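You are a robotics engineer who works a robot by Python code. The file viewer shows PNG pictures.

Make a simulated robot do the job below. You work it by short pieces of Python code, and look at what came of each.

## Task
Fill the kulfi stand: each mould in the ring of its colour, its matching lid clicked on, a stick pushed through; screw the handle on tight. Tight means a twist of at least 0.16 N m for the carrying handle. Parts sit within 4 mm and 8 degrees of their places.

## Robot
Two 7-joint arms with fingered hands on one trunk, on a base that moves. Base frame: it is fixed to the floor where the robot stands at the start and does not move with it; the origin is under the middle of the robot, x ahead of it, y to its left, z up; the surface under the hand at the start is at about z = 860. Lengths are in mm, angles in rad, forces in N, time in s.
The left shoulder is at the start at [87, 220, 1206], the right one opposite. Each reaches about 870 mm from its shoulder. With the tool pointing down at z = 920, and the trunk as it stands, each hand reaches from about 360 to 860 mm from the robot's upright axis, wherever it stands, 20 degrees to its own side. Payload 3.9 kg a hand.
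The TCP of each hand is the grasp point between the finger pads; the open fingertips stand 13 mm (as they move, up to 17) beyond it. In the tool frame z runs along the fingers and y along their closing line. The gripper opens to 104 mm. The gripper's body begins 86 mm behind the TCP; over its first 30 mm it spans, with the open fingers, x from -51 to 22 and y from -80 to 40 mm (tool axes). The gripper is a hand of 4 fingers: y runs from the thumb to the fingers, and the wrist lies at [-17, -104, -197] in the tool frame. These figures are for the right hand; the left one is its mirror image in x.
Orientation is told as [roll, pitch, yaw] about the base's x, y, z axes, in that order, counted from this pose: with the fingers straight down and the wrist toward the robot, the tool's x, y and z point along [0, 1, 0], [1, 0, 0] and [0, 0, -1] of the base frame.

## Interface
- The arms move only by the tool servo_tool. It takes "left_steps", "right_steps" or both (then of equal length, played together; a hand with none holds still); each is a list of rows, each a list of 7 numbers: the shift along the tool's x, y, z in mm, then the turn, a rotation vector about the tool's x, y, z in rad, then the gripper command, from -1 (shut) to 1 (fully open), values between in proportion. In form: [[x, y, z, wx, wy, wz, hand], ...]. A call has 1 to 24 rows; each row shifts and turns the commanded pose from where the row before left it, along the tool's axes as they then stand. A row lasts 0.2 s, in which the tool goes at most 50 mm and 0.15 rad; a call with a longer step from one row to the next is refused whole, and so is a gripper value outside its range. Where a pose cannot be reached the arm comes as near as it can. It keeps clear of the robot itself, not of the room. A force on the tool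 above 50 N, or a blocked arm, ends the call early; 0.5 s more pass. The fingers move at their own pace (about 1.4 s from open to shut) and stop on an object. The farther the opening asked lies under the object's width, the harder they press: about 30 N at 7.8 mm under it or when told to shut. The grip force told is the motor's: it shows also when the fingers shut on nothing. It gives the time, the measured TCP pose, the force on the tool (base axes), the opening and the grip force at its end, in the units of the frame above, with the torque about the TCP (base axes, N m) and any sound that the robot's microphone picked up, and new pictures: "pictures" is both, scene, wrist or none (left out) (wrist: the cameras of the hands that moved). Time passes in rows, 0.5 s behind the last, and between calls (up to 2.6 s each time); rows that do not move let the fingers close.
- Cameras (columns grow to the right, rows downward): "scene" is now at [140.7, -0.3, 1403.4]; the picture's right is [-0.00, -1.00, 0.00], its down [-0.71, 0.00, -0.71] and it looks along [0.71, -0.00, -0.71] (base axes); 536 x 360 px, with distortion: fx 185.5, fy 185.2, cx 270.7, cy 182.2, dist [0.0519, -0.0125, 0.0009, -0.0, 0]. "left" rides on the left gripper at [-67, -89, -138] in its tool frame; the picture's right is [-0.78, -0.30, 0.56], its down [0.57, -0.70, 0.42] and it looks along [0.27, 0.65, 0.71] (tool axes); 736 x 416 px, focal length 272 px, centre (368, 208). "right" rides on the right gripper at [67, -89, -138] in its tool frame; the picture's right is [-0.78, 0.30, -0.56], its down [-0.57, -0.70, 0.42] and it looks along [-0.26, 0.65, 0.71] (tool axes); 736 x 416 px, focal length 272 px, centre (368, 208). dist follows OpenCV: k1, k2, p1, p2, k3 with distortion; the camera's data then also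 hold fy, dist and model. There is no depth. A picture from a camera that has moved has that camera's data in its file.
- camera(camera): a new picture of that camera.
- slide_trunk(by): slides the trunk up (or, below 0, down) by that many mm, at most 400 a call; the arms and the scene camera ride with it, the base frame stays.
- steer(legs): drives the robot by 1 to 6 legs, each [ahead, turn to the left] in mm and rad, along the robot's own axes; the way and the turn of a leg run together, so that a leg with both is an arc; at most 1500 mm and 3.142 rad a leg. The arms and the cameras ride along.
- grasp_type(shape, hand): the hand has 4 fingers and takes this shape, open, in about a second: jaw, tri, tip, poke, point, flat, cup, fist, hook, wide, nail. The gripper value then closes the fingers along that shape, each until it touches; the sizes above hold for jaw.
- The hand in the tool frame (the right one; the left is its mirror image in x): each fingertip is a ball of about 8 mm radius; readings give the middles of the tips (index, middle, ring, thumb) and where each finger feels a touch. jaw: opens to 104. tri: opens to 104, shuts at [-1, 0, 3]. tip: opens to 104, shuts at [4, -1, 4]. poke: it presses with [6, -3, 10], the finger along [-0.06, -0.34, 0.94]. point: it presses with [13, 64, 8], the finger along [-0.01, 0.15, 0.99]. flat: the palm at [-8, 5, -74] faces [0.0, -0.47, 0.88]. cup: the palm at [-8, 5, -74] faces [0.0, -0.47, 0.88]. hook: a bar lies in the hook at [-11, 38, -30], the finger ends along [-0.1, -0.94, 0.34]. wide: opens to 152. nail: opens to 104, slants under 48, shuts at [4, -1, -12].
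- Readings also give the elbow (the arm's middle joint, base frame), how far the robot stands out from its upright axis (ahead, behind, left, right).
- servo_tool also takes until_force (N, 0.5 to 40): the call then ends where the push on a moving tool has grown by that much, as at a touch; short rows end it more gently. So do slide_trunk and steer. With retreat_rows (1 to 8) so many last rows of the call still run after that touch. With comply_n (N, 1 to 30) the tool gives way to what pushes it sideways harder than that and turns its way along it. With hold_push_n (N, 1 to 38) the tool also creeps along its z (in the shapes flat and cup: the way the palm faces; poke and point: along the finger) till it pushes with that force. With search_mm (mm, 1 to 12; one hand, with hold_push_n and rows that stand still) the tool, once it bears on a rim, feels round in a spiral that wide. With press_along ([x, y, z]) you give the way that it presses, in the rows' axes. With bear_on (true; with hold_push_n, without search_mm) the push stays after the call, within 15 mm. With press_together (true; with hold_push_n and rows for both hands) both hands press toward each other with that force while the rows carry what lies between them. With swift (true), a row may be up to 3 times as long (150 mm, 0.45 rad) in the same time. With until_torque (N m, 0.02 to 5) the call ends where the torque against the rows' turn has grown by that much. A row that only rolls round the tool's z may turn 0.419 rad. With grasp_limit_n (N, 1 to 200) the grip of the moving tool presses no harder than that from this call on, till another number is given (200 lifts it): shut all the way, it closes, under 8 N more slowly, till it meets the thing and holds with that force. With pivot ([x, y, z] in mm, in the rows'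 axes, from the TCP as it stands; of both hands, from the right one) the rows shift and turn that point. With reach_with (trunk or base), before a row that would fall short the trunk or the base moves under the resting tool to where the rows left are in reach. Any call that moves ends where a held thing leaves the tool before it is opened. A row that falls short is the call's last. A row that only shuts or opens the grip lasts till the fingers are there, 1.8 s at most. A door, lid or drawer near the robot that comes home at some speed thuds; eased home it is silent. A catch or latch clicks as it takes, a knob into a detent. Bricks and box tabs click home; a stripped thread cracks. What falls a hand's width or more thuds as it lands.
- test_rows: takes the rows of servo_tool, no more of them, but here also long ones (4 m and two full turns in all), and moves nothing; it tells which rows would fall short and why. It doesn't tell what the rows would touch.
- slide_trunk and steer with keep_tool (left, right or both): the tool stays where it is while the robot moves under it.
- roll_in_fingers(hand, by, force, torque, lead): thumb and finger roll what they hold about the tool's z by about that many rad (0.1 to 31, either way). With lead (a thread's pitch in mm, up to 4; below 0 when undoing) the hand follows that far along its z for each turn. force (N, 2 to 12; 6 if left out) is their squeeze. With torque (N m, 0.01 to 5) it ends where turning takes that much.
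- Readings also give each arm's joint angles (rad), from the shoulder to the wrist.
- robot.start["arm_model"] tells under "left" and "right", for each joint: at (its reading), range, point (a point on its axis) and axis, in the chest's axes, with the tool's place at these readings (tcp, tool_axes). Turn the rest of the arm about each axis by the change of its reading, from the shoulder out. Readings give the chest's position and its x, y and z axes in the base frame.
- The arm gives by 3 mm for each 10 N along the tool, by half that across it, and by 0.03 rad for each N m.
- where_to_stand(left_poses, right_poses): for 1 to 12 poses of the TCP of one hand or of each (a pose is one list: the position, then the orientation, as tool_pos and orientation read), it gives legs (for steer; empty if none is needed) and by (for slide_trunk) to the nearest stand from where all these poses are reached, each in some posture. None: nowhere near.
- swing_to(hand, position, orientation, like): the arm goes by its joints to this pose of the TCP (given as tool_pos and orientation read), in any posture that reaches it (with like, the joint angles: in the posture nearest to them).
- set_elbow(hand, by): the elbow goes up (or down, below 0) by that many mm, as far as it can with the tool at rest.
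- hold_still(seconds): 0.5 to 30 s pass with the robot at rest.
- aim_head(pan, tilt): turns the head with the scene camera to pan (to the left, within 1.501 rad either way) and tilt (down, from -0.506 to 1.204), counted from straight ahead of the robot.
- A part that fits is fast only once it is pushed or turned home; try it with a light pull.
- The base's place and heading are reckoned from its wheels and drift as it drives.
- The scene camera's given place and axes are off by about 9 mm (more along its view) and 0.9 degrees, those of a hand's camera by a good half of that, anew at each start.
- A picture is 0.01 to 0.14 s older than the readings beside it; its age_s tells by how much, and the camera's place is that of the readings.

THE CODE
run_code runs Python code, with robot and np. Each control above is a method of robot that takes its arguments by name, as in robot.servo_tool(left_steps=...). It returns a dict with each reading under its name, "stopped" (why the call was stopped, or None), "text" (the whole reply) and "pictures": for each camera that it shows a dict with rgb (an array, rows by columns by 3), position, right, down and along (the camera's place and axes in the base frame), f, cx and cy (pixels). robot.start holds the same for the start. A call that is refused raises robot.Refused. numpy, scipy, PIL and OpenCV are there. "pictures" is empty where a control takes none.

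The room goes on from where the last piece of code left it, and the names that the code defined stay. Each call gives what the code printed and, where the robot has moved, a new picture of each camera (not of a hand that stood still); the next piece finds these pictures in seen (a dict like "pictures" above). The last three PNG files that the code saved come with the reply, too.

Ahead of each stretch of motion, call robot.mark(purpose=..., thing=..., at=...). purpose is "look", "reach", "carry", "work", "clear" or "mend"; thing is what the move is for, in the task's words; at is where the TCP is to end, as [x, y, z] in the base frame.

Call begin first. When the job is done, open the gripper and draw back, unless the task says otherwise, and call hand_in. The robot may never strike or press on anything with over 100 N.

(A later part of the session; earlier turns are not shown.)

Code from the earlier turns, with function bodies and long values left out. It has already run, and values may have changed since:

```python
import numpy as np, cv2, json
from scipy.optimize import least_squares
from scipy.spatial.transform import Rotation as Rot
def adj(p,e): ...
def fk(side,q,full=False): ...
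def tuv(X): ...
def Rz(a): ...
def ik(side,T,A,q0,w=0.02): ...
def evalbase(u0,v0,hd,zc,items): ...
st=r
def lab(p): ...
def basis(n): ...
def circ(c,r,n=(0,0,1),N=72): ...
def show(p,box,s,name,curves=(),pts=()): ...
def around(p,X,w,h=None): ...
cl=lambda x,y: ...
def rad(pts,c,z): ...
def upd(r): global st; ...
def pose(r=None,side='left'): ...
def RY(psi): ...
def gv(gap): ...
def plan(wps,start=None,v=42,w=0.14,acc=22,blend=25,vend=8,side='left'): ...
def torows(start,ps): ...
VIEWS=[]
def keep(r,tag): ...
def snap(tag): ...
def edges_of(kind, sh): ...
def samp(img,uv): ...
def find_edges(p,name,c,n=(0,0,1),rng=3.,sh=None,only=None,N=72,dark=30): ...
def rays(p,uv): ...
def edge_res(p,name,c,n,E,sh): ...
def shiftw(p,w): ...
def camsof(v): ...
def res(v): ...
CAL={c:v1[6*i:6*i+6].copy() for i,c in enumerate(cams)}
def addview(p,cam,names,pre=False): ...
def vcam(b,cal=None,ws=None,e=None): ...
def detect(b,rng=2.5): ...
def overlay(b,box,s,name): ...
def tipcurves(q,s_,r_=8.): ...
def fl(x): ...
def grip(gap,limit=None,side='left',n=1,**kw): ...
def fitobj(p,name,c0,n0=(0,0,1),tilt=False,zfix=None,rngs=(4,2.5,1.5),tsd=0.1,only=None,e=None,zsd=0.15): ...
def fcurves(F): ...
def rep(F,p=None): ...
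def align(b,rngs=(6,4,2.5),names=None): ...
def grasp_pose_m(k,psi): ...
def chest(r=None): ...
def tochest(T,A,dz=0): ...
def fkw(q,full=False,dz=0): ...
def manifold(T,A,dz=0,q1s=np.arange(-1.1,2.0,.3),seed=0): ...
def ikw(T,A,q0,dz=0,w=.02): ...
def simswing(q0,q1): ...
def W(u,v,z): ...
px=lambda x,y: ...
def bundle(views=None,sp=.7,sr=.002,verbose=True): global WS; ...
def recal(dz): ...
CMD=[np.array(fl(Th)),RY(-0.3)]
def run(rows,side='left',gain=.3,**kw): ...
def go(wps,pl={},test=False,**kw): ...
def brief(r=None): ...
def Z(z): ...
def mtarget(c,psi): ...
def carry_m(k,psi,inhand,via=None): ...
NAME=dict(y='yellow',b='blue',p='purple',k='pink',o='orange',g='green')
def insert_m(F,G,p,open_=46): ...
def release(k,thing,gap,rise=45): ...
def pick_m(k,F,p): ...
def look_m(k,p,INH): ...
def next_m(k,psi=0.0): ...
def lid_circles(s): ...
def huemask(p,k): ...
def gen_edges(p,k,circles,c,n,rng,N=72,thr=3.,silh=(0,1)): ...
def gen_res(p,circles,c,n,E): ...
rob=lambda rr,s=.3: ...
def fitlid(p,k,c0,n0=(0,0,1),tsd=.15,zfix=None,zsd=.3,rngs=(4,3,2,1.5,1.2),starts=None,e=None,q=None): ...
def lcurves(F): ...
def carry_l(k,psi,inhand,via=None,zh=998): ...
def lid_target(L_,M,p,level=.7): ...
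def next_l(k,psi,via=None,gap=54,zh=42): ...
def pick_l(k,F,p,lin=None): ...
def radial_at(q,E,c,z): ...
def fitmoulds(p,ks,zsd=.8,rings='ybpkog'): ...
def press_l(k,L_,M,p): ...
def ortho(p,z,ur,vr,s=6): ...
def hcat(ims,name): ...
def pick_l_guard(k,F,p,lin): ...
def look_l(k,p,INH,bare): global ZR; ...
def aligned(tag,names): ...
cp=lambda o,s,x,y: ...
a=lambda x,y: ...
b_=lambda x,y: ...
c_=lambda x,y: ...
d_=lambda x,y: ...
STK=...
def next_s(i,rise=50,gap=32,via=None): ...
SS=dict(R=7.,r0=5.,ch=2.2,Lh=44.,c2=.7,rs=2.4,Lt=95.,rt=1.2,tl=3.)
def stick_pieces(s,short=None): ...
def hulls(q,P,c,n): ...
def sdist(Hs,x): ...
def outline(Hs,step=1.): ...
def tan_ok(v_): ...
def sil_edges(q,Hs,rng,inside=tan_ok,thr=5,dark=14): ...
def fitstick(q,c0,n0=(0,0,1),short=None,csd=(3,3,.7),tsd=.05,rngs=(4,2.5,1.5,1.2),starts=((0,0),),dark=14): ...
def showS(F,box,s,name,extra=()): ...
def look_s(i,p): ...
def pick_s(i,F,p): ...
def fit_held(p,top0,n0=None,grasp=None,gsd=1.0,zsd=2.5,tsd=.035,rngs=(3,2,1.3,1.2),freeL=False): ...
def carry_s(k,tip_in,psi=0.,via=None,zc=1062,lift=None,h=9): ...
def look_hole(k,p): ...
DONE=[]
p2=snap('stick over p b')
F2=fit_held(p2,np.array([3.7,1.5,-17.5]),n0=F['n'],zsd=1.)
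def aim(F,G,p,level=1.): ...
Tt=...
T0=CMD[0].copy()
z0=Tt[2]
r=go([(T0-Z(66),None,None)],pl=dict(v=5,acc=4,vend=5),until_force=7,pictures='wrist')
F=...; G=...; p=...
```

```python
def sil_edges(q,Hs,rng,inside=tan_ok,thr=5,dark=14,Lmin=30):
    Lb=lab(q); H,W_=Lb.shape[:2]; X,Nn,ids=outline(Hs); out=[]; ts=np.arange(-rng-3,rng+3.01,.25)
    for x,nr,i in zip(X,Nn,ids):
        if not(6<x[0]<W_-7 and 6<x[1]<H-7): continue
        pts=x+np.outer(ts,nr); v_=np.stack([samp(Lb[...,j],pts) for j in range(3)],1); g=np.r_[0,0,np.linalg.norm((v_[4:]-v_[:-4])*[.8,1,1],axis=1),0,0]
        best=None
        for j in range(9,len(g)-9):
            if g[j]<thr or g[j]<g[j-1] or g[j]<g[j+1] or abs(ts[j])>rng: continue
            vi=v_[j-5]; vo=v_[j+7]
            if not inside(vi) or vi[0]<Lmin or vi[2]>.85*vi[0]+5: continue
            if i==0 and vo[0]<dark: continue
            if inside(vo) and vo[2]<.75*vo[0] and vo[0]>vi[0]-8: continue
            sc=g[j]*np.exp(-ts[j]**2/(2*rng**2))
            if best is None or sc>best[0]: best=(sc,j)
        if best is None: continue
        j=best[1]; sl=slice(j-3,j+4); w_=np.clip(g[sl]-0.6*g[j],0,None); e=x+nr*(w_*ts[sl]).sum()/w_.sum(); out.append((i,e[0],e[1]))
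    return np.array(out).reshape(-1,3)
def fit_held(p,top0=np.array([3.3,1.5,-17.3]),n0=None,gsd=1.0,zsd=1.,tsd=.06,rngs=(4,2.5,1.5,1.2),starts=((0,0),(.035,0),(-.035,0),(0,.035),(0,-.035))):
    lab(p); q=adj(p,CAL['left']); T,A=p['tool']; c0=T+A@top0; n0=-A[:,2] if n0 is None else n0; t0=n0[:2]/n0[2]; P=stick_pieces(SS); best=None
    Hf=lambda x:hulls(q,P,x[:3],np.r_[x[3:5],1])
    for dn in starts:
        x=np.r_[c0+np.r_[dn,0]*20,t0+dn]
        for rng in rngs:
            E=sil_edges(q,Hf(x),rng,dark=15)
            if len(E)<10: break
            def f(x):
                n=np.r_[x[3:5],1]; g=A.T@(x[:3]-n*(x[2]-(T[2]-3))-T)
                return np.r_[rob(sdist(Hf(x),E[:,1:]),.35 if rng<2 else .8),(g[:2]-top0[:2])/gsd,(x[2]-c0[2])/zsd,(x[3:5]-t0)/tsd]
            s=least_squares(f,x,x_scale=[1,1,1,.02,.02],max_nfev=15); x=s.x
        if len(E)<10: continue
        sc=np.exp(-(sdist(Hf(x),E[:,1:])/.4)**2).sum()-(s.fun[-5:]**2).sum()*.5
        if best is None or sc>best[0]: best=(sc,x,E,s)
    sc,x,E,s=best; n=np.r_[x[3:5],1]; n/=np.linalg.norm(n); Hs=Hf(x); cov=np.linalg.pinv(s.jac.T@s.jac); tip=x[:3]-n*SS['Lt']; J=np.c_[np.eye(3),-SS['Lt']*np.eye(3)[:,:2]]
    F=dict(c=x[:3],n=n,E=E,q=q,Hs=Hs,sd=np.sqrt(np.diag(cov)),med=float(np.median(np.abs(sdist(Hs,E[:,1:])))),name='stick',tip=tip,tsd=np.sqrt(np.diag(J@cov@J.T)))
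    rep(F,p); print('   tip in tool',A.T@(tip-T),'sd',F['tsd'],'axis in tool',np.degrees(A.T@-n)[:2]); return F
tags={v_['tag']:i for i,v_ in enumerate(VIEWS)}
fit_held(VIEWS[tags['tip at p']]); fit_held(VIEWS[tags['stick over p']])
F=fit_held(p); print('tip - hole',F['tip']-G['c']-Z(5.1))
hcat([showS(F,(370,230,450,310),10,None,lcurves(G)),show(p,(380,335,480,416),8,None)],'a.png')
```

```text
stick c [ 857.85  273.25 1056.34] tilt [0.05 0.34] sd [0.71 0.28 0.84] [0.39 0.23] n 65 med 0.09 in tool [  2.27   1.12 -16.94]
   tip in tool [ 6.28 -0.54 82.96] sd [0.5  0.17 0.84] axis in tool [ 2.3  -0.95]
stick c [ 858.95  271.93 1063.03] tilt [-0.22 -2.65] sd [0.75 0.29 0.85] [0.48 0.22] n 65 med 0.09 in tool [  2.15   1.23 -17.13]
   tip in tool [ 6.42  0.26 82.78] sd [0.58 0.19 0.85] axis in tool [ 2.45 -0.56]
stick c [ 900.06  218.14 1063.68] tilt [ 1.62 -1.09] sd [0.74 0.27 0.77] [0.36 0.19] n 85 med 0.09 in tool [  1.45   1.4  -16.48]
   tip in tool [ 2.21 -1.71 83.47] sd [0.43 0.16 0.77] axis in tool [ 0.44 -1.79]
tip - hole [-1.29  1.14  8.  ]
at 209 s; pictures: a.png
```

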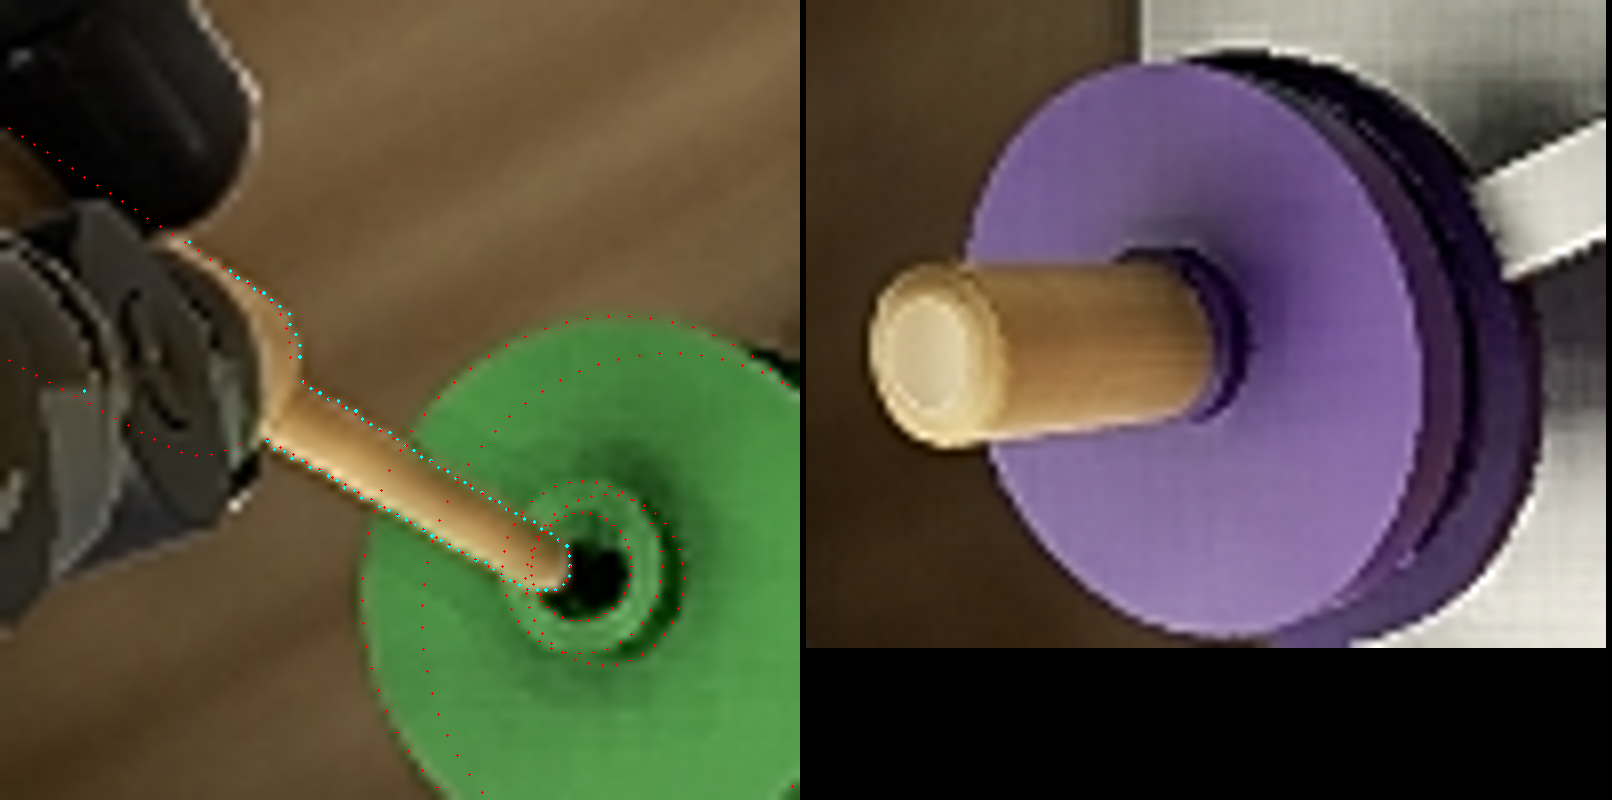

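```python
def push_s(k,F,G,p):
    Tt,A=aim(F,G,p,level=.8)
    robot.mark(purpose="work",thing="stick, push it through the "+NAME[k]+" lid",at=fl(Tt-Z(57)))
    r=go([(Tt+Z(3),A,None),(Tt-Z(65),None,None)],pl=dict(v=5,acc=4,vend=5,blend=2),until_force=7,pictures='wrist'); brief(); pp=keep(r,'stick in '+k)
    d=Tt[2]-pose()[0][2]; print('depth',d); show(pp,(340,200,470,330),5,'c.png')
    return 55<d<62
def fetch_s(i,k,via):
    global F,G,p
    p=next_s(i,rise=48)
    F=look_s(i,p); showS(F,(340,200,470,330),5,'b.png')
    if np.linalg.norm((F['c']-STK[i])[:2])>3.5: return False
    p=pick_s(i,F,p)
    if p is None or not 2.5<st['left_finger_gap']<12: return False
    p=carry_s(k,np.array([3.5,-.7,83]),lift=58,via=via)
    G=look_hole(k,p); F=fit_held(p); print('tip - hole',F['tip']-G['c']-Z(5.1))
    showS(F,(370,230,480,340),9,'a.png',lcurves(G)); return True
ok=push_s('g',F,G,p); print(ok)
if ok:
    release('g','stick in the green mould',28); DONE.append('g')
    print(fetch_s(3,'o',[(W(722,110,1062),None,None)]))
```

```text
t 212.5 | pos [896.9 217.2 982. ] -cmd [-0.3  0.3  0. ] rp [-0.002, -0.026] psi -0.001 | F [0.0, 0.6, 1.5] T [-0.02, 0.01, -0.01] | gap 3.6 grip 12.1 | q [0.34, 0.98, 0.32, 1.28, 0.86, -1.3, -0.1] elb [ 339.  425. 1065.] chest 1197.2
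    tips [[-7.3, 5.0, 3.5], [10.6, 10.4, 4.4], [30.6, -4.6, -64.1], [0.1, -10.2, 2.2]] touch [[-1.8, 2.5, 2.5], [8.2, 6.3, 3.6], None, [2.0, -4.4, 3.1]]
    STOP stopped in row 15 (left hand): the force on the tool changed by as much as was asked; the commanded pose now l
depth 56.92395602659644
True
t 214.1 | pos [897.3 215.  981.9] -cmd [ 0.1 -1.9 -0.1] rp [-0.003, -0.022] psi -0.002 | F [-0.01, -0.03, 0.7] T [0.01, 0.02, -0.01] | gap 28.2 grip 0.1 | q [0.34, 0.98, 0.32, 1.29, 0.86, -1.3, -0.09] elb [ 337.  424. 1066.] chest 1197.4
16 every row is in reach
t 217.7 | pos [ 709.5 -203.5  993.1] -cmd [ 0.4 -1.2 -1. ] rp [-0.001, 0.0] psi 0.004 | F [0.2, -0.4, 0.5] T [0.01, 0.0, 0.02] | gap 31.5 grip 0.1 | q [0.65, 0.52, -0.4, 1.77, 0.3, -1.66, 0.82] elb [ 403.  278. 1018.] chest 1197.4
stick c [ 709.57 -202.03  964.25] tilt [-0.16 -1.17] sd [0.39 0.13 0.56] [0.33 0.23] n 91 med 0.21 in tool [ 1.43 -0.45 28.85]
[ 708.89 -201.84  964.57]
t 219.0 | pos [ 709.1 -203.4  946.8] -cmd [ 0.5 -0.2 -1. ] rp [-0.003, 0.0] psi 0.004 | F [-0.5, 0.6, -0.1] T [0.0, 0.0, -0.01] | gap 28.5 grip 0.0 | q [0.58, 0.53, -0.44, 1.74, 0.27, -1.56, 0.85] elb [ 388.  287. 1007.] chest 1198.7
t 220.7 | pos [ 709.1 -203.3  947. ] -cmd [ 0.5 -0.1 -0.8] rp [-0.001, 0.0] psi 0.004 | F [0.11, -0.08, 0.09] T [0.0, 0.01, 0.0] | gap 4.1 grip 9.3 | q [0.58, 0.53, -0.44, 1.74, 0.27, -1.56, 0.85] elb [ 388.  287. 1007.] chest 1198.7
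    tips [[-7.2, 8.2, 4.5], [10.8, 6.5, 4.9], [30.4, -6.9, -57.1], [0.4, -13.2, 2.7]] touch [[-2.6, 3.3, 4.8], [7.1, 2.9, 4.0], None, [0.7, -6.8, 2.9]]
18 every row is in reach
t 224.7 | pos [ 787.3  259.8 1046.7] -cmd [ 1.  -0.7 -0.3] rp [0.003, 0.004] psi 0.001 | F [-0.6, 0.9, -0.1] T [0.02, -0.06, -0.03] | gap 3.7 grip 12.4 | q [0.09, 0.88, 0.7, 1.77, 0.84, -1.67, -0.06] elb [ 280.  436. 1034.] chest 1198.0
    tips [[-7.0, 7.9, 3.4], [10.2, 6.4, 4.3], [30.1, -3.1, -64.4], [0.1, -13.2, 2.1]] touch [[-4.3, 3.0, 2.7], [8.1, 2.5, 3.8], None, [2.3, -7.0, 2.6]]
lb c [761.07 198.44 949.75] tilt [-0.23 -0.01] sd [0.16 0.1  0.47] [0.36 0.42] n 128 med 0.11
lk c [803.89 144.23 949.8 ] tilt [-0.05 -0.06] sd [0.27 0.21 0.54] [0.36 0.39] n 155 med 0.11
lo c [786.43 264.17 949.57] tilt [-0.05  0.05] sd [0.22 0.09 0.52] [0.37 0.42] n 142 med 0.13
lo c [786.38 264.16 949.69] tilt [-0.02  0.05] sd [0.08 0.07 0.15] [0.36 0.42] n 141 med 0.13
stick c [ 791.12  261.65 1063.94] tilt [ 4.41 -0.14] sd [1.2  0.37 0.98] [0.84 0.28] n 74 med 0.13 in tool [  3.14   2.84 -17.24]
   tip in tool [ 0.34 -4.05 82.48] sd [0.57 0.18 0.98] axis in tool [-1.6  -3.95]
tip - hole [-2.97 -2.26  9.45]
True
at 225 s; pictures: scene, left, c.png, b.png, a.png
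```

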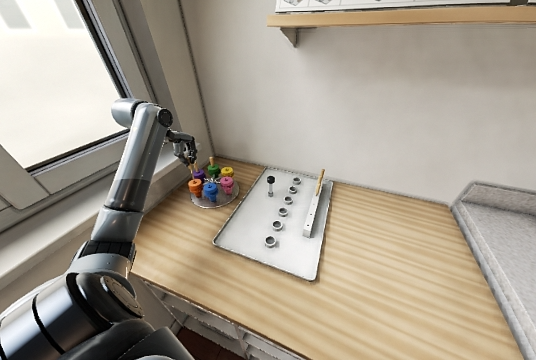

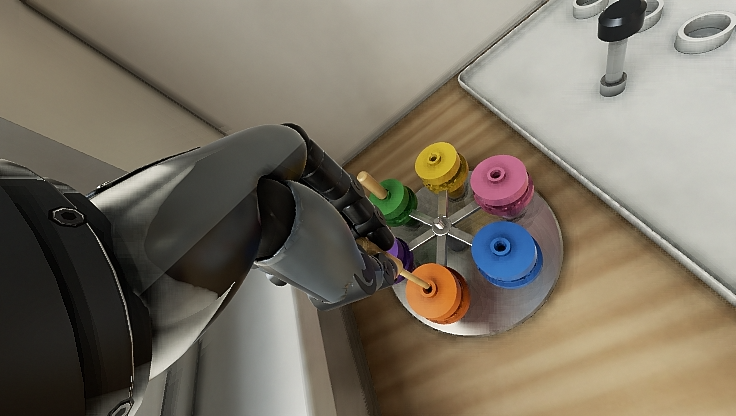

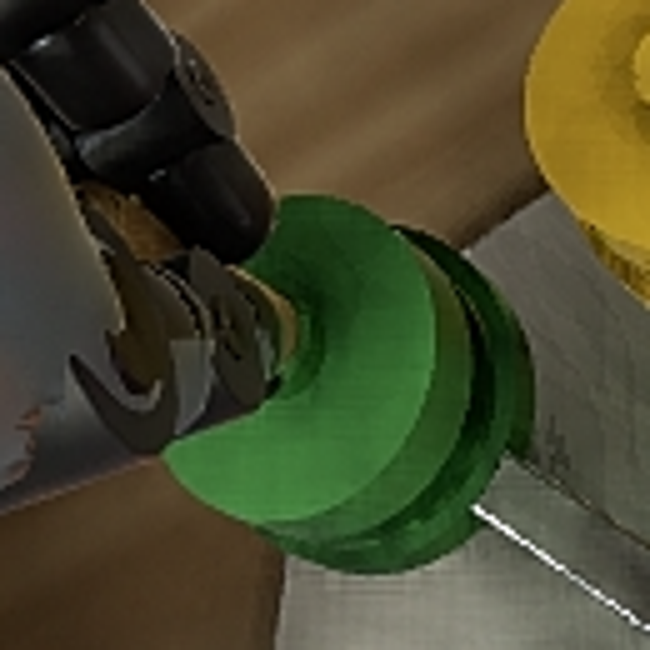

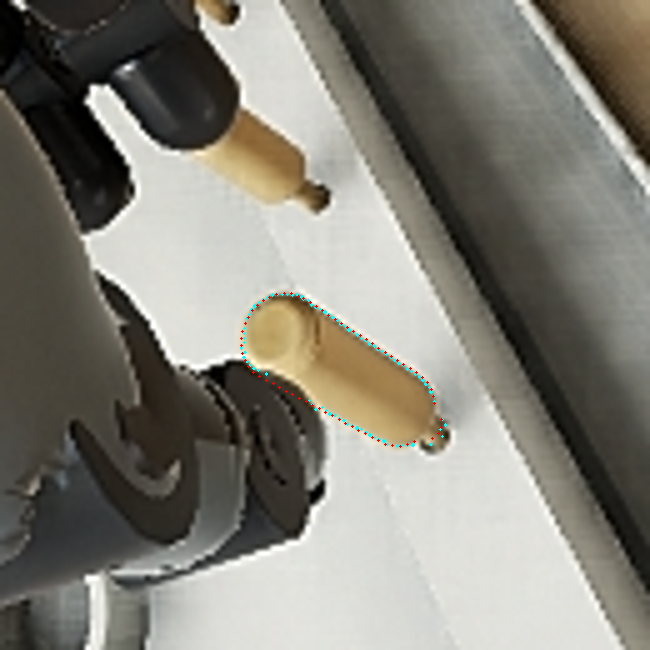

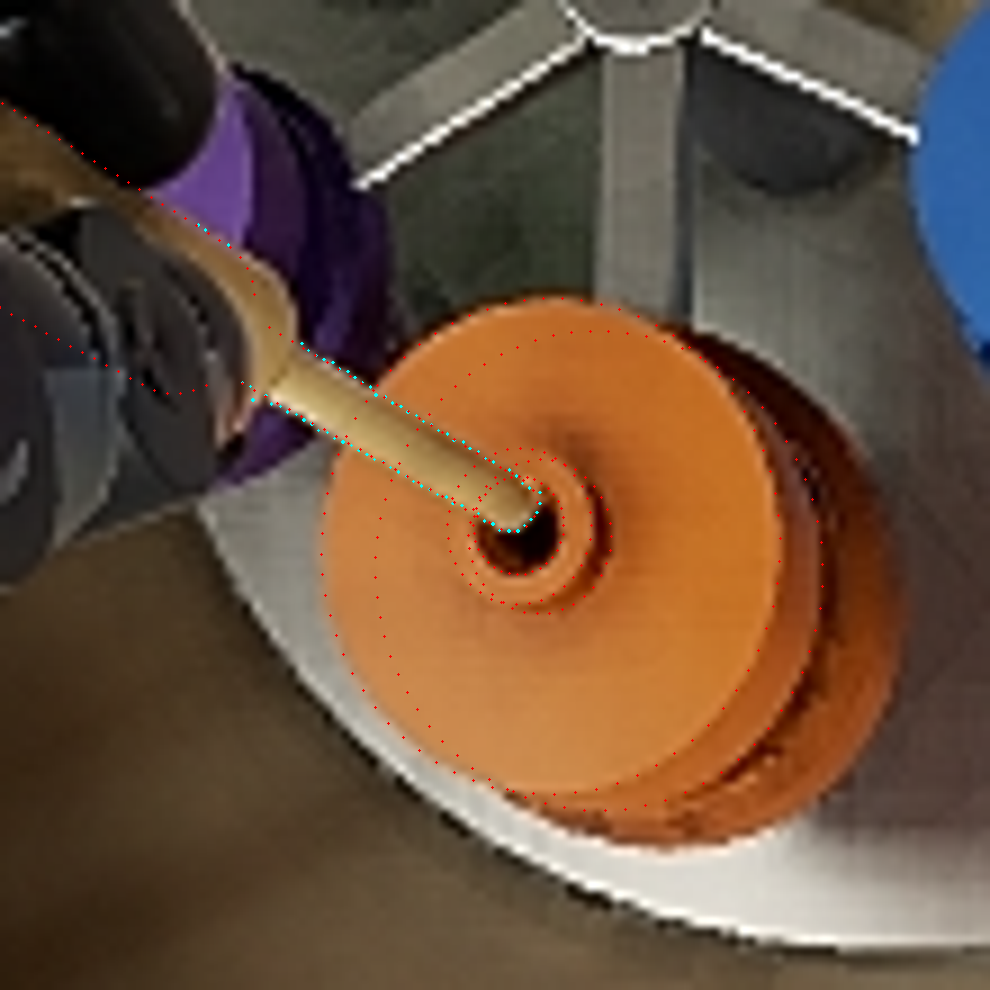

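```python
def grasp_xy(s_):
    t=np.array([s_['left_fingertips'][i][:2] for i in (0,1,3)])
    x=least_squares(lambda x:np.linalg.norm(t-x[:2],axis=1)-x[2]-[0,0,.5],[2,0,11.7]).x; return x
for tg in ['stick over p','stick over g','stick over o']: print(tg,grasp_xy([v_ for v_ in VIEWS if v_['tag']==tg][0]['st']))
def fit_held2(p):
    g=grasp_xy(p['st']); best=None
    return fit_held(p,np.r_[g[:2]+[-.8,-.3],-16.5],zsd=1.3,gsd=1.0)
F=fit_held2(p); print('tip - hole',F['tip']-G['c']-Z(5.1))
showS(F,(350,215,450,310),11,'a.png',lcurves(G))
```

```text
stick over p [ 3.65  1.33 11.36]
stick over g [ 3.59  1.28 11.5 ]
stick over o [ 0.9  -0.9  11.83]
stick c [ 786.41  260.68 1063.25] tilt [ 1.38 -0.79] sd [1.2  0.34 1.27] [0.84 0.26] n 72 med 0.11 in tool [  0.56  -1.21 -16.55]
   tip in tool [ 0.7  -3.55 83.42] sd [0.65 0.2  1.27] axis in tool [ 0.08 -1.34]
tip - hole [-2.38 -2.1   8.5 ]
at 225 s; pictures: a.png
```

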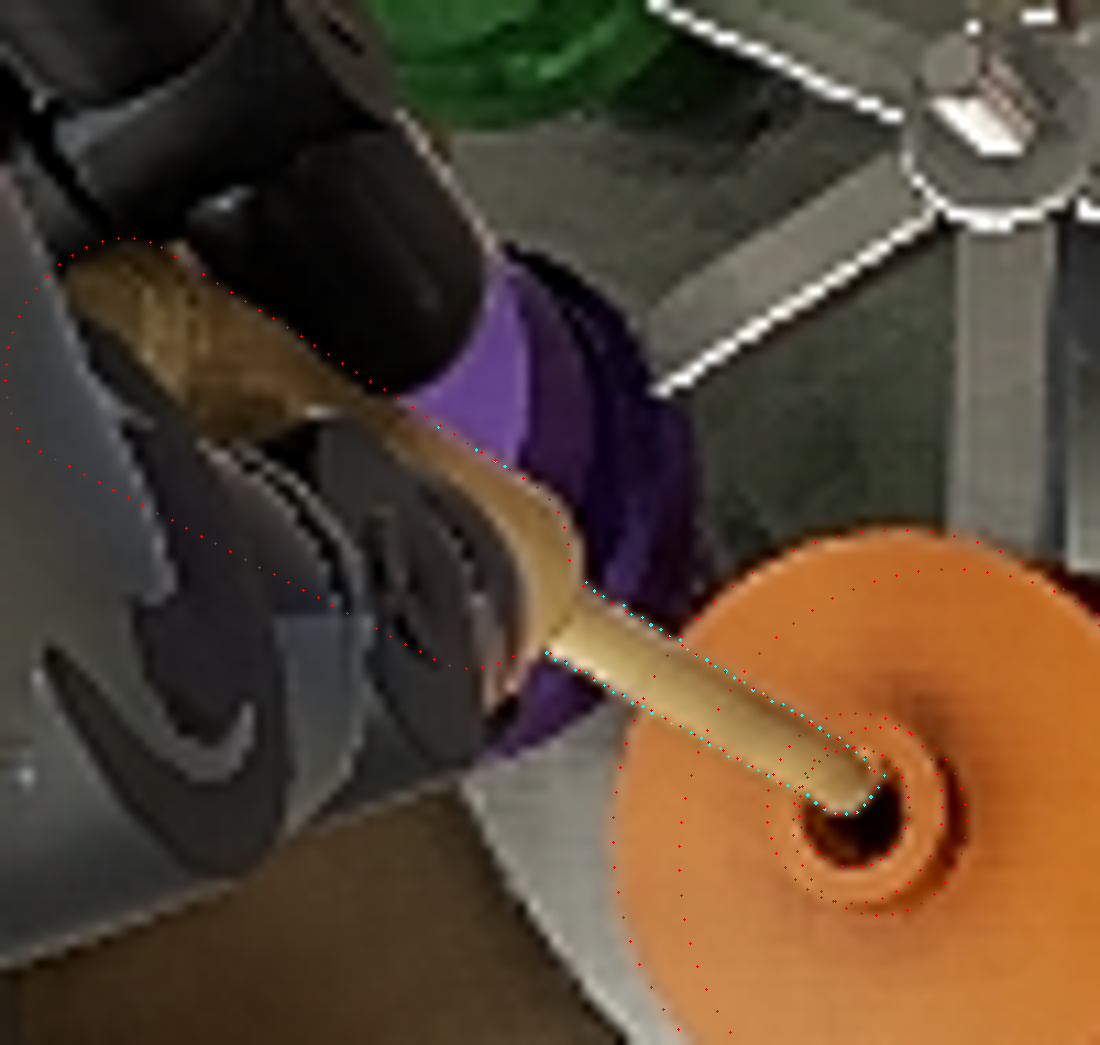

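```python
_se=sil_edges
def sil_edges(q,Hs,rng,inside=tan_ok,thr=5,dark=14,Lmin=30):
    E=_se(q,Hs,rng,inside,thr,0,Lmin)
    if len(E)==0: return E
    E2=_se(q,Hs,rng,inside,thr,dark,Lmin); return np.r_[E[E[:,1]>396],E2[E2[:,1]<=396]]
def fetch_s(i,k,via):
    global F,G,p
    p=next_s(i,rise=48)
    F=look_s(i,p); showS(F,(340,200,470,330),5,'b.png')
    if np.linalg.norm((F['c']-STK[i])[:2])>3.5: return False
    p=pick_s(i,F,p)
    if p is None or not 2.5<st['left_finger_gap']<12: return False
    g=grasp_xy(st)
    p=carry_s(k,np.array([g[0],g[1]-1.5,83]),lift=58,via=via)
    G=look_hole(k,p); F=fit_held2(p); print('tip - hole',F['tip']-G['c']-Z(5.1))
    showS(F,(350,215,470,330),9,'a.png',lcurves(G)); return True
F=fit_held2(p); print('tip - hole',F['tip']-G['c']-Z(5.1))
ok=push_s('o',F,G,p); print(ok)
if ok:
    release('o','stick in the orange mould',28); DONE.append('o')
    print(fetch_s(4,'y',[(W(786,112,1064),None,None)]))
```

```text
stick c [ 785.28  260.36 1062.4 ] tilt [ 0.57 -1.02] sd [0.74 0.25 0.99] [0.38 0.19] n 82 med 0.12 in tool [ -0.15  -2.15 -15.69]
   tip in tool [ 0.86 -3.31 84.3 ] sd [0.55 0.18 0.99] axis in tool [ 0.58 -0.67]
tip - hole [-2.1  -2.02  7.63]
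t 228.7 | pos [788.1 261.3 982.1] -cmd [ 0.2 -2.3  0.8] rp [-0.008, -0.014] psi 0.002 | F [-1.3, 1.4, 2.5] T [0.03, -0.04, -0.02] | gap 3.4 grip 11.7 | q [0.02, 0.77, 0.68, 1.76, 0.8, -1.54, -0.11] elb [ 257.  421. 1004.] chest 1198.1
    tips [[-7.0, 7.9, 3.4], [10.2, 6.4, 4.3], [30.1, -3.1, -64.4], [0.1, -13.0, 3.8]] touch [[-3.2, 3.1, 3.1], [6.7, 2.9, 4.9], None, [2.2, -7.4, 3.4]]
    STOP stopped in row 16 (left hand): the force on the tool changed by as much as was asked; the commanded pose now l
depth 57.26614529982328
True
t 230.1 | pos [787.9 262.2 981.3] -cmd [-0.  -1.4 -0.1] rp [-0.01, -0.012] psi 0.002 | F [-0.18, -0.02, 1.26] T [-0.01, 0.02, 0.01] | gap 27.4 grip 0.1 | q [0.02, 0.77, 0.68, 1.75, 0.8, -1.53, -0.11] elb [ 256.  418. 1003.] chest 1198.1
16 every row is in reach
t 233.5 | pos [ 759.6 -218.6  993.4] -cmd [-0.7 -0.5 -0.8] rp [0.002, -0.001] psi 0.001 | F [-0.8, 0.2, 0.9] T [-0.01, 0.0, 0.0] | gap 30.9 grip 0.0 | q [0.75, 0.46, -0.34, 1.54, 0.28, -1.57, 0.71] elb [ 421.  249. 1030.] chest 1198.1
stick c [ 758.67 -221.92  963.99] tilt [ 0.51 -0.74] sd [0.38 0.11 0.54] [0.33 0.2 ] n 100 med 0.17 in tool [-3.49  0.28 29.4 ]
[ 760.54 -217.92  964.57]
False
at 234 s; pictures: scene, left, c.png, b.png
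```

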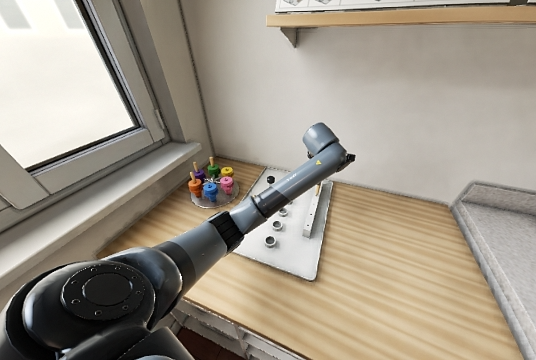

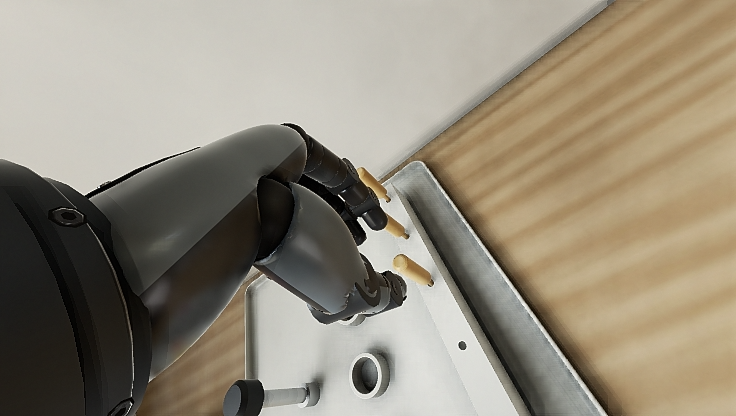

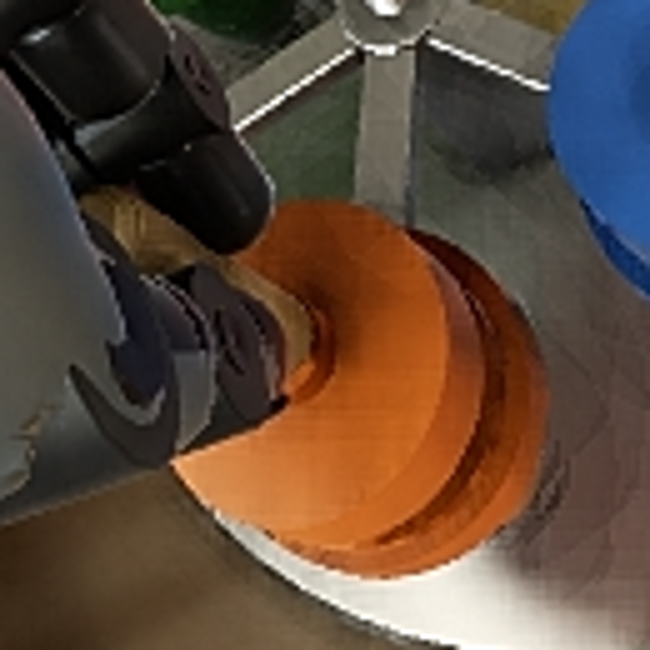

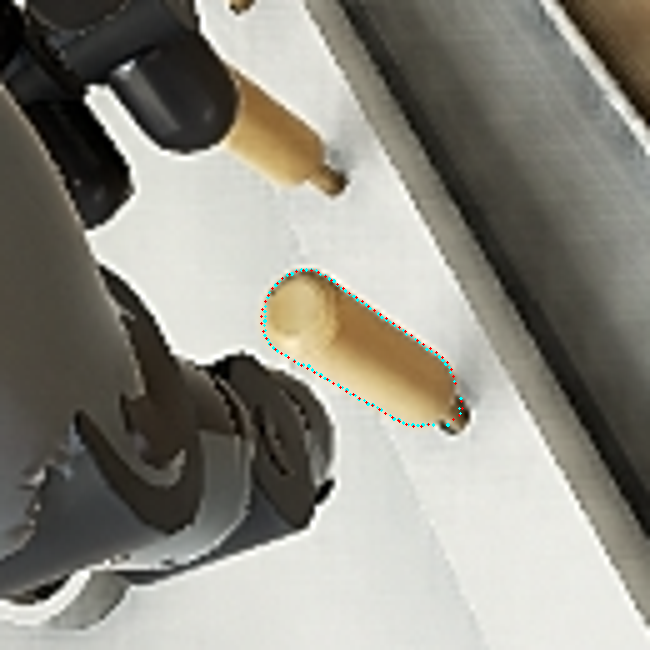

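```python
def take_s(i,k,via):
    global F,G,p
    p=pick_s(i,F,p)
    if p is None or not 2.5<st['left_finger_gap']<12: return False
    g=grasp_xy(st)
    p=carry_s(k,np.array([g[0],g[1]-1.5,83]),lift=58,via=via)
    G=look_hole(k,p); F=fit_held2(p); print('tip - hole',F['tip']-G['c']-Z(5.1))
    showS(F,(350,215,470,330),9,'a.png',lcurves(G)); return True
def fetch_s(i,k,via):
    global F,G,p
    p=next_s(i,rise=48)
    F=look_s(i,p); showS(F,(340,200,470,330),5,'b.png')
    if np.linalg.norm((F['c']-STK[i])[:2])>6 or F['med']>.25 or len(F['E'])<70: return False
    return take_s(i,k,via)
print(take_s(4,'y',[(W(786,112,1064),None,None)]))
```

```text
t 234.8 | pos [ 757.2 -224.9  947. ] -cmd [-0.4 -1.  -0.6] rp [0.002, -0.001] psi 0.001 | F [0.2, -0.4, 0.2] T [-0.01, -0.01, -0.01] | gap 28.3 grip 0.1 | q [0.69, 0.44, -0.38, 1.5, 0.24, -1.48, 0.73] elb [ 406.  252. 1015.] chest 1198.1
t 236.5 | pos [ 757.4 -224.8  947.3] -cmd [-0.2 -0.9 -0.3] rp [0.002, -0.001] psi 0.001 | F [-0.12, -0.08, 0.04] T [0.01, -0.03, -0.01] | gap 6.0 grip 10.3 | q [0.69, 0.44, -0.38, 1.5, 0.24, -1.48, 0.73] elb [ 406.  252. 1015.] chest 1198.1
    tips [[-7.5, 4.5, 3.8], [10.8, 11.1, 4.2], [30.3, -6.8, -55.1], [-0.8, -11.9, 2.0]] touch [[-1.8, 2.3, 3.0], [8.9, 5.4, 3.9], None, [2.0, -5.0, 2.1]]
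16 every row is in reach
t 240.2 | pos [ 873.   150.3 1047.6] -cmd [-0.1  0.3  0.3] rp [0.0, -0.001] psi 0.001 | F [1.1, 0.1, -0.2] T [0.02, -0.01, 0.0] | gap 3.9 grip 12.1 | q [0.46, 0.9, 0.33, 1.47, 0.71, -1.54, 0.04] elb [ 364.  402. 1063.] chest 1199.3
    tips [[-6.4, 3.2, 1.9], [10.8, 11.1, 4.2], [29.9, -4.5, -63.8], [0.7, -10.2, 1.5]] touch [[-2.4, 0.8, 2.3], [9.2, 6.0, 4.1], None, [2.4, -4.3, 3.1]]
ly c [874.26 153.91 950.37] tilt [ 0.04 -0.07] sd [0.22 0.09 0.52] [0.38 0.43] n 138 med 0.14
lk c [803.72 143.17 950.2 ] tilt [-0.06  0.05] sd [0.12 0.08 0.57] [0.45 0.47] n 94 med 0.13
ly c [874.29 153.92 950.3 ] tilt [ 0.03 -0.08] sd [0.09 0.07 0.15] [0.36 0.43] n 137 med 0.14
stick c [ 875.4   152.69 1063.47] tilt [1.74 0.14] sd [0.8  0.4  1.03] [0.46 0.27] n 63 med 0.08 in tool [  3.09   1.41 -15.87]
   tip in tool [ 1.78 -1.44 84.08] sd [0.55 0.18 1.03] axis in tool [-0.75 -1.64]
tip - hole [-1.93 -1.47  8.11]
True
at 240 s; pictures: scene, left, a.png
```

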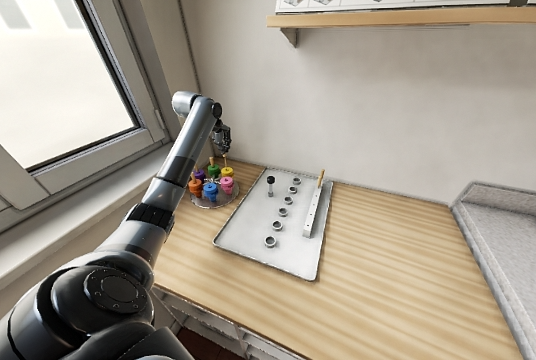

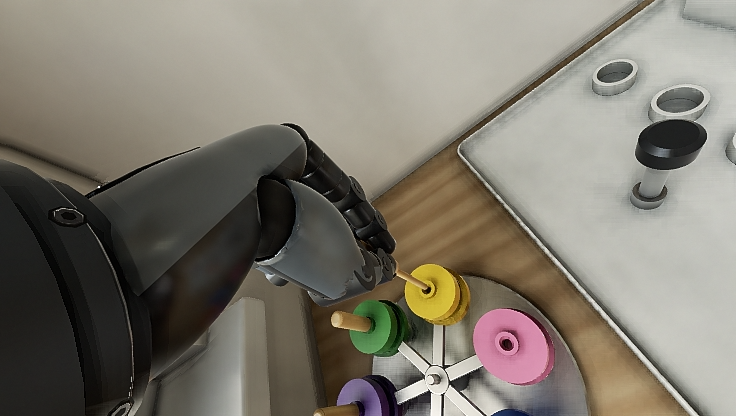

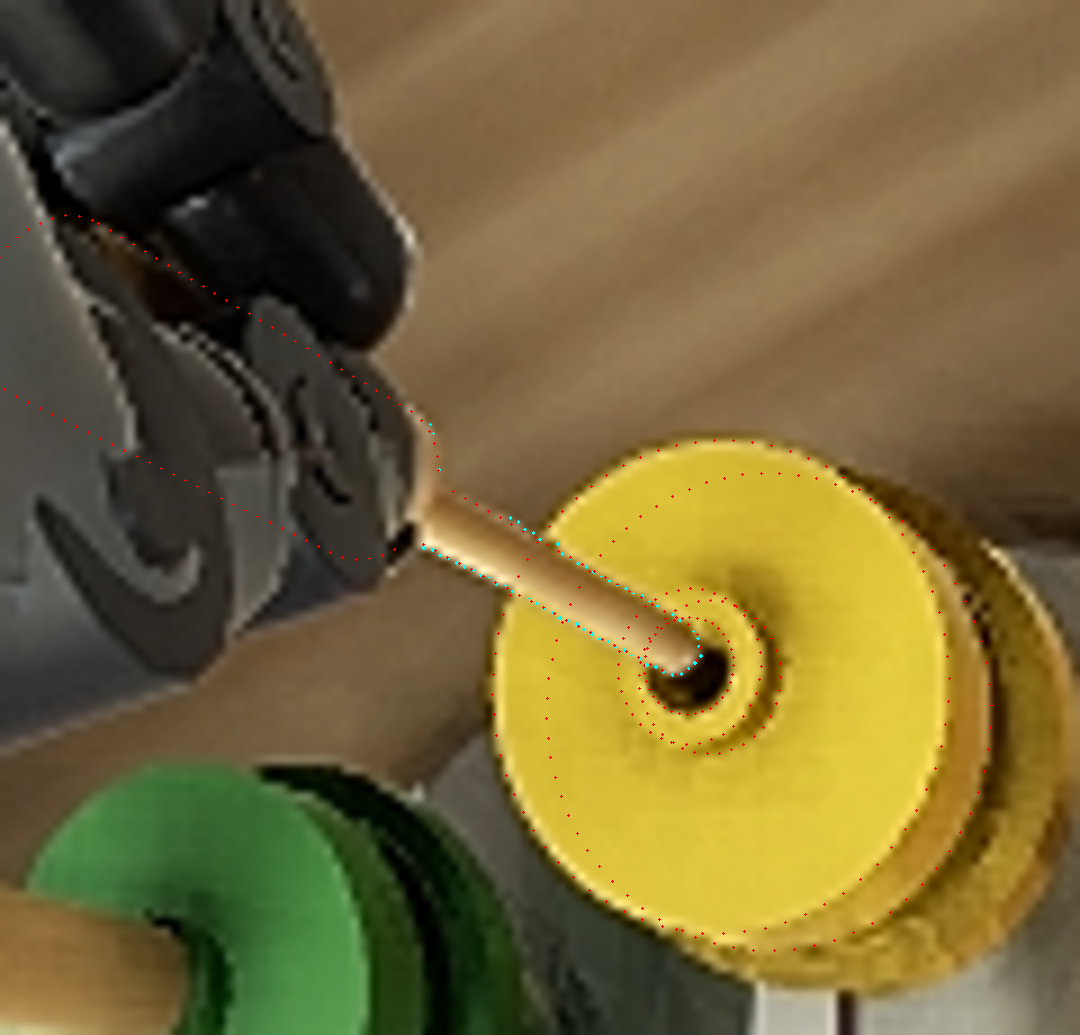

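```python
SIN=np.array([1.2,0.,-16.5])
ok=push_s('y',F,G,p); print(ok)
if ok:
    release('y','stick in the yellow mould',28); DONE.append('y')
    print(fetch_s(5,'b',[(W(822,105,1066),None,None)]))
```

```text
t 244.2 | pos [872.9 150.  981.8] -cmd [-0.  -1.3  1.1] rp [0.011, -0.032] psi 0.0 | F [-1.1, 0.3, 3.6] T [0.01, 0.02, -0.01] | gap 2.8 grip 11.7 | q [0.34, 0.81, 0.33, 1.49, 0.66, -1.39, 0.02] elb [ 339.  392. 1032.] chest 1199.1
    tips [[-6.4, 3.2, 3.7], [10.8, 11.1, 4.2], [29.9, -4.5, -63.8], [0.7, -10.2, 1.5]] touch [[-1.1, 1.8, 2.4], [8.0, 5.7, 4.3], None, [2.8, -4.7, 2.9]]
    STOP stopped in row 16 (left hand): the force on the tool changed by as much as was asked; the commanded pose now l
depth 57.42280650911789
True
t 245.7 | pos [873.4 151.8 980.2] -cmd [ 0.5  0.5 -0.5] rp [0.008, -0.022] psi 0.0 | F [-0.32, -0.41, 1.14] T [0.01, 0.04, -0.03] | gap 28.9 grip 0.1 | q [0.35, 0.82, 0.33, 1.48, 0.66, -1.4, 0.02] elb [ 343.  392. 1031.] chest 1197.0
14 every row is in reach
t 248.5 | pos [ 809.4 -237.3  992.7] -cmd [-0.2 -0.1 -1.3] rp [0.004, 0.007] psi 0.004 | F [-0.3, 0.5, -0.4] T [-0.02, 0.01, 0.0] | gap 33.0 grip 0.1 | q [0.89, 0.4, -0.31, 1.24, 0.27, -1.45, 0.62] elb [ 441.  219. 1061.] chest 1197.0
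stick c [ 809.52 -239.39  964.12] tilt [0.75 0.51] sd [0.39 0.11 0.55] [0.32 0.21] n 104 med 0.18 in tool [-2.03  1.04 28.57]
[ 809.69 -237.1   964.57]
t 249.9 | pos [ 809.7 -239.8  948.2] -cmd [ 0.6  0.5 -0. ] rp [0.003, 0.005] psi 0.004 | F [0.9, 0.2, -0.9] T [0.02, 0.01, -0.01] | gap 30.0 grip 0.1 | q [0.84, 0.38, -0.33, 1.19, 0.24, -1.35, 0.64] elb [ 432.  218. 1044.] chest 1197.1
t 251.8 | pos [ 809.8 -239.8  948.5] -cmd [0.7 0.5 0.3] rp [0.002, 0.001] psi 0.005 | F [0.03, 0.15, 0.09] T [-0.01, 0.01, -0.01] | gap 5.2 grip 8.2 | q [0.84, 0.38, -0.33, 1.19, 0.24, -1.35, 0.64] elb [ 432.  218. 1044.] chest 1197.0
    tips [[-7.3, 8.2, 4.0], [11.1, 6.5, 4.9], [29.4, -7.7, -57.4], [-0.6, -13.1, 2.1]] touch [[-2.6, 2.7, 3.8], [6.7, 2.7, 4.4], None, [1.5, -7.1, 1.9]]
17 every row is in reach
t 255.6 | pos [ 763.5  197.1 1046.6] -cmd [ 0.8  0.1 -0.4] rp [0.002, -0.004] psi -0.006 | F [-0.1, 0.5, 0.1] T [0.02, -0.02, 0.01] | gap 3.8 grip 9.8 | q [0.17, 0.72, 0.64, 1.94, 0.7, -1.77, 0.01] elb [ 295.  397. 1001.] chest 1197.0
    tips [[-7.2, 7.5, 3.3], [10.4, 7.1, 4.5], [30.3, -5.2, -64.8], [-1.0, -12.7, 2.5]] touch [[-3.5, 2.8, 2.4], [7.2, 2.9, 3.9], None, [1.4, -7.7, 3.0]]
lb c [760.55 197.17 950.32] tilt [-0.08  0.02] sd [0.22 0.09 0.52] [0.37 0.44] n 129 med 0.14
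lb c [760.55 197.17 950.32] tilt [-0.07  0.02] sd [0.08 0.07 0.15] [0.36 0.44] n 129 med 0.14
stick c [ 762.47  197.9  1061.66] tilt [1.73 2.15] sd [0.72 0.22 0.98] [0.37 0.17] n 98 med 0.19 in tool [  0.4   -1.19 -15.07]
   tip in tool [-4.39 -3.06 84.8 ] sd [0.52 0.16 0.98] axis in tool [-2.74 -1.07]
tip - hole [-1.11 -3.02  6.36]
True
at 256 s; pictures: scene, left, c.png, b.png, a.png
```

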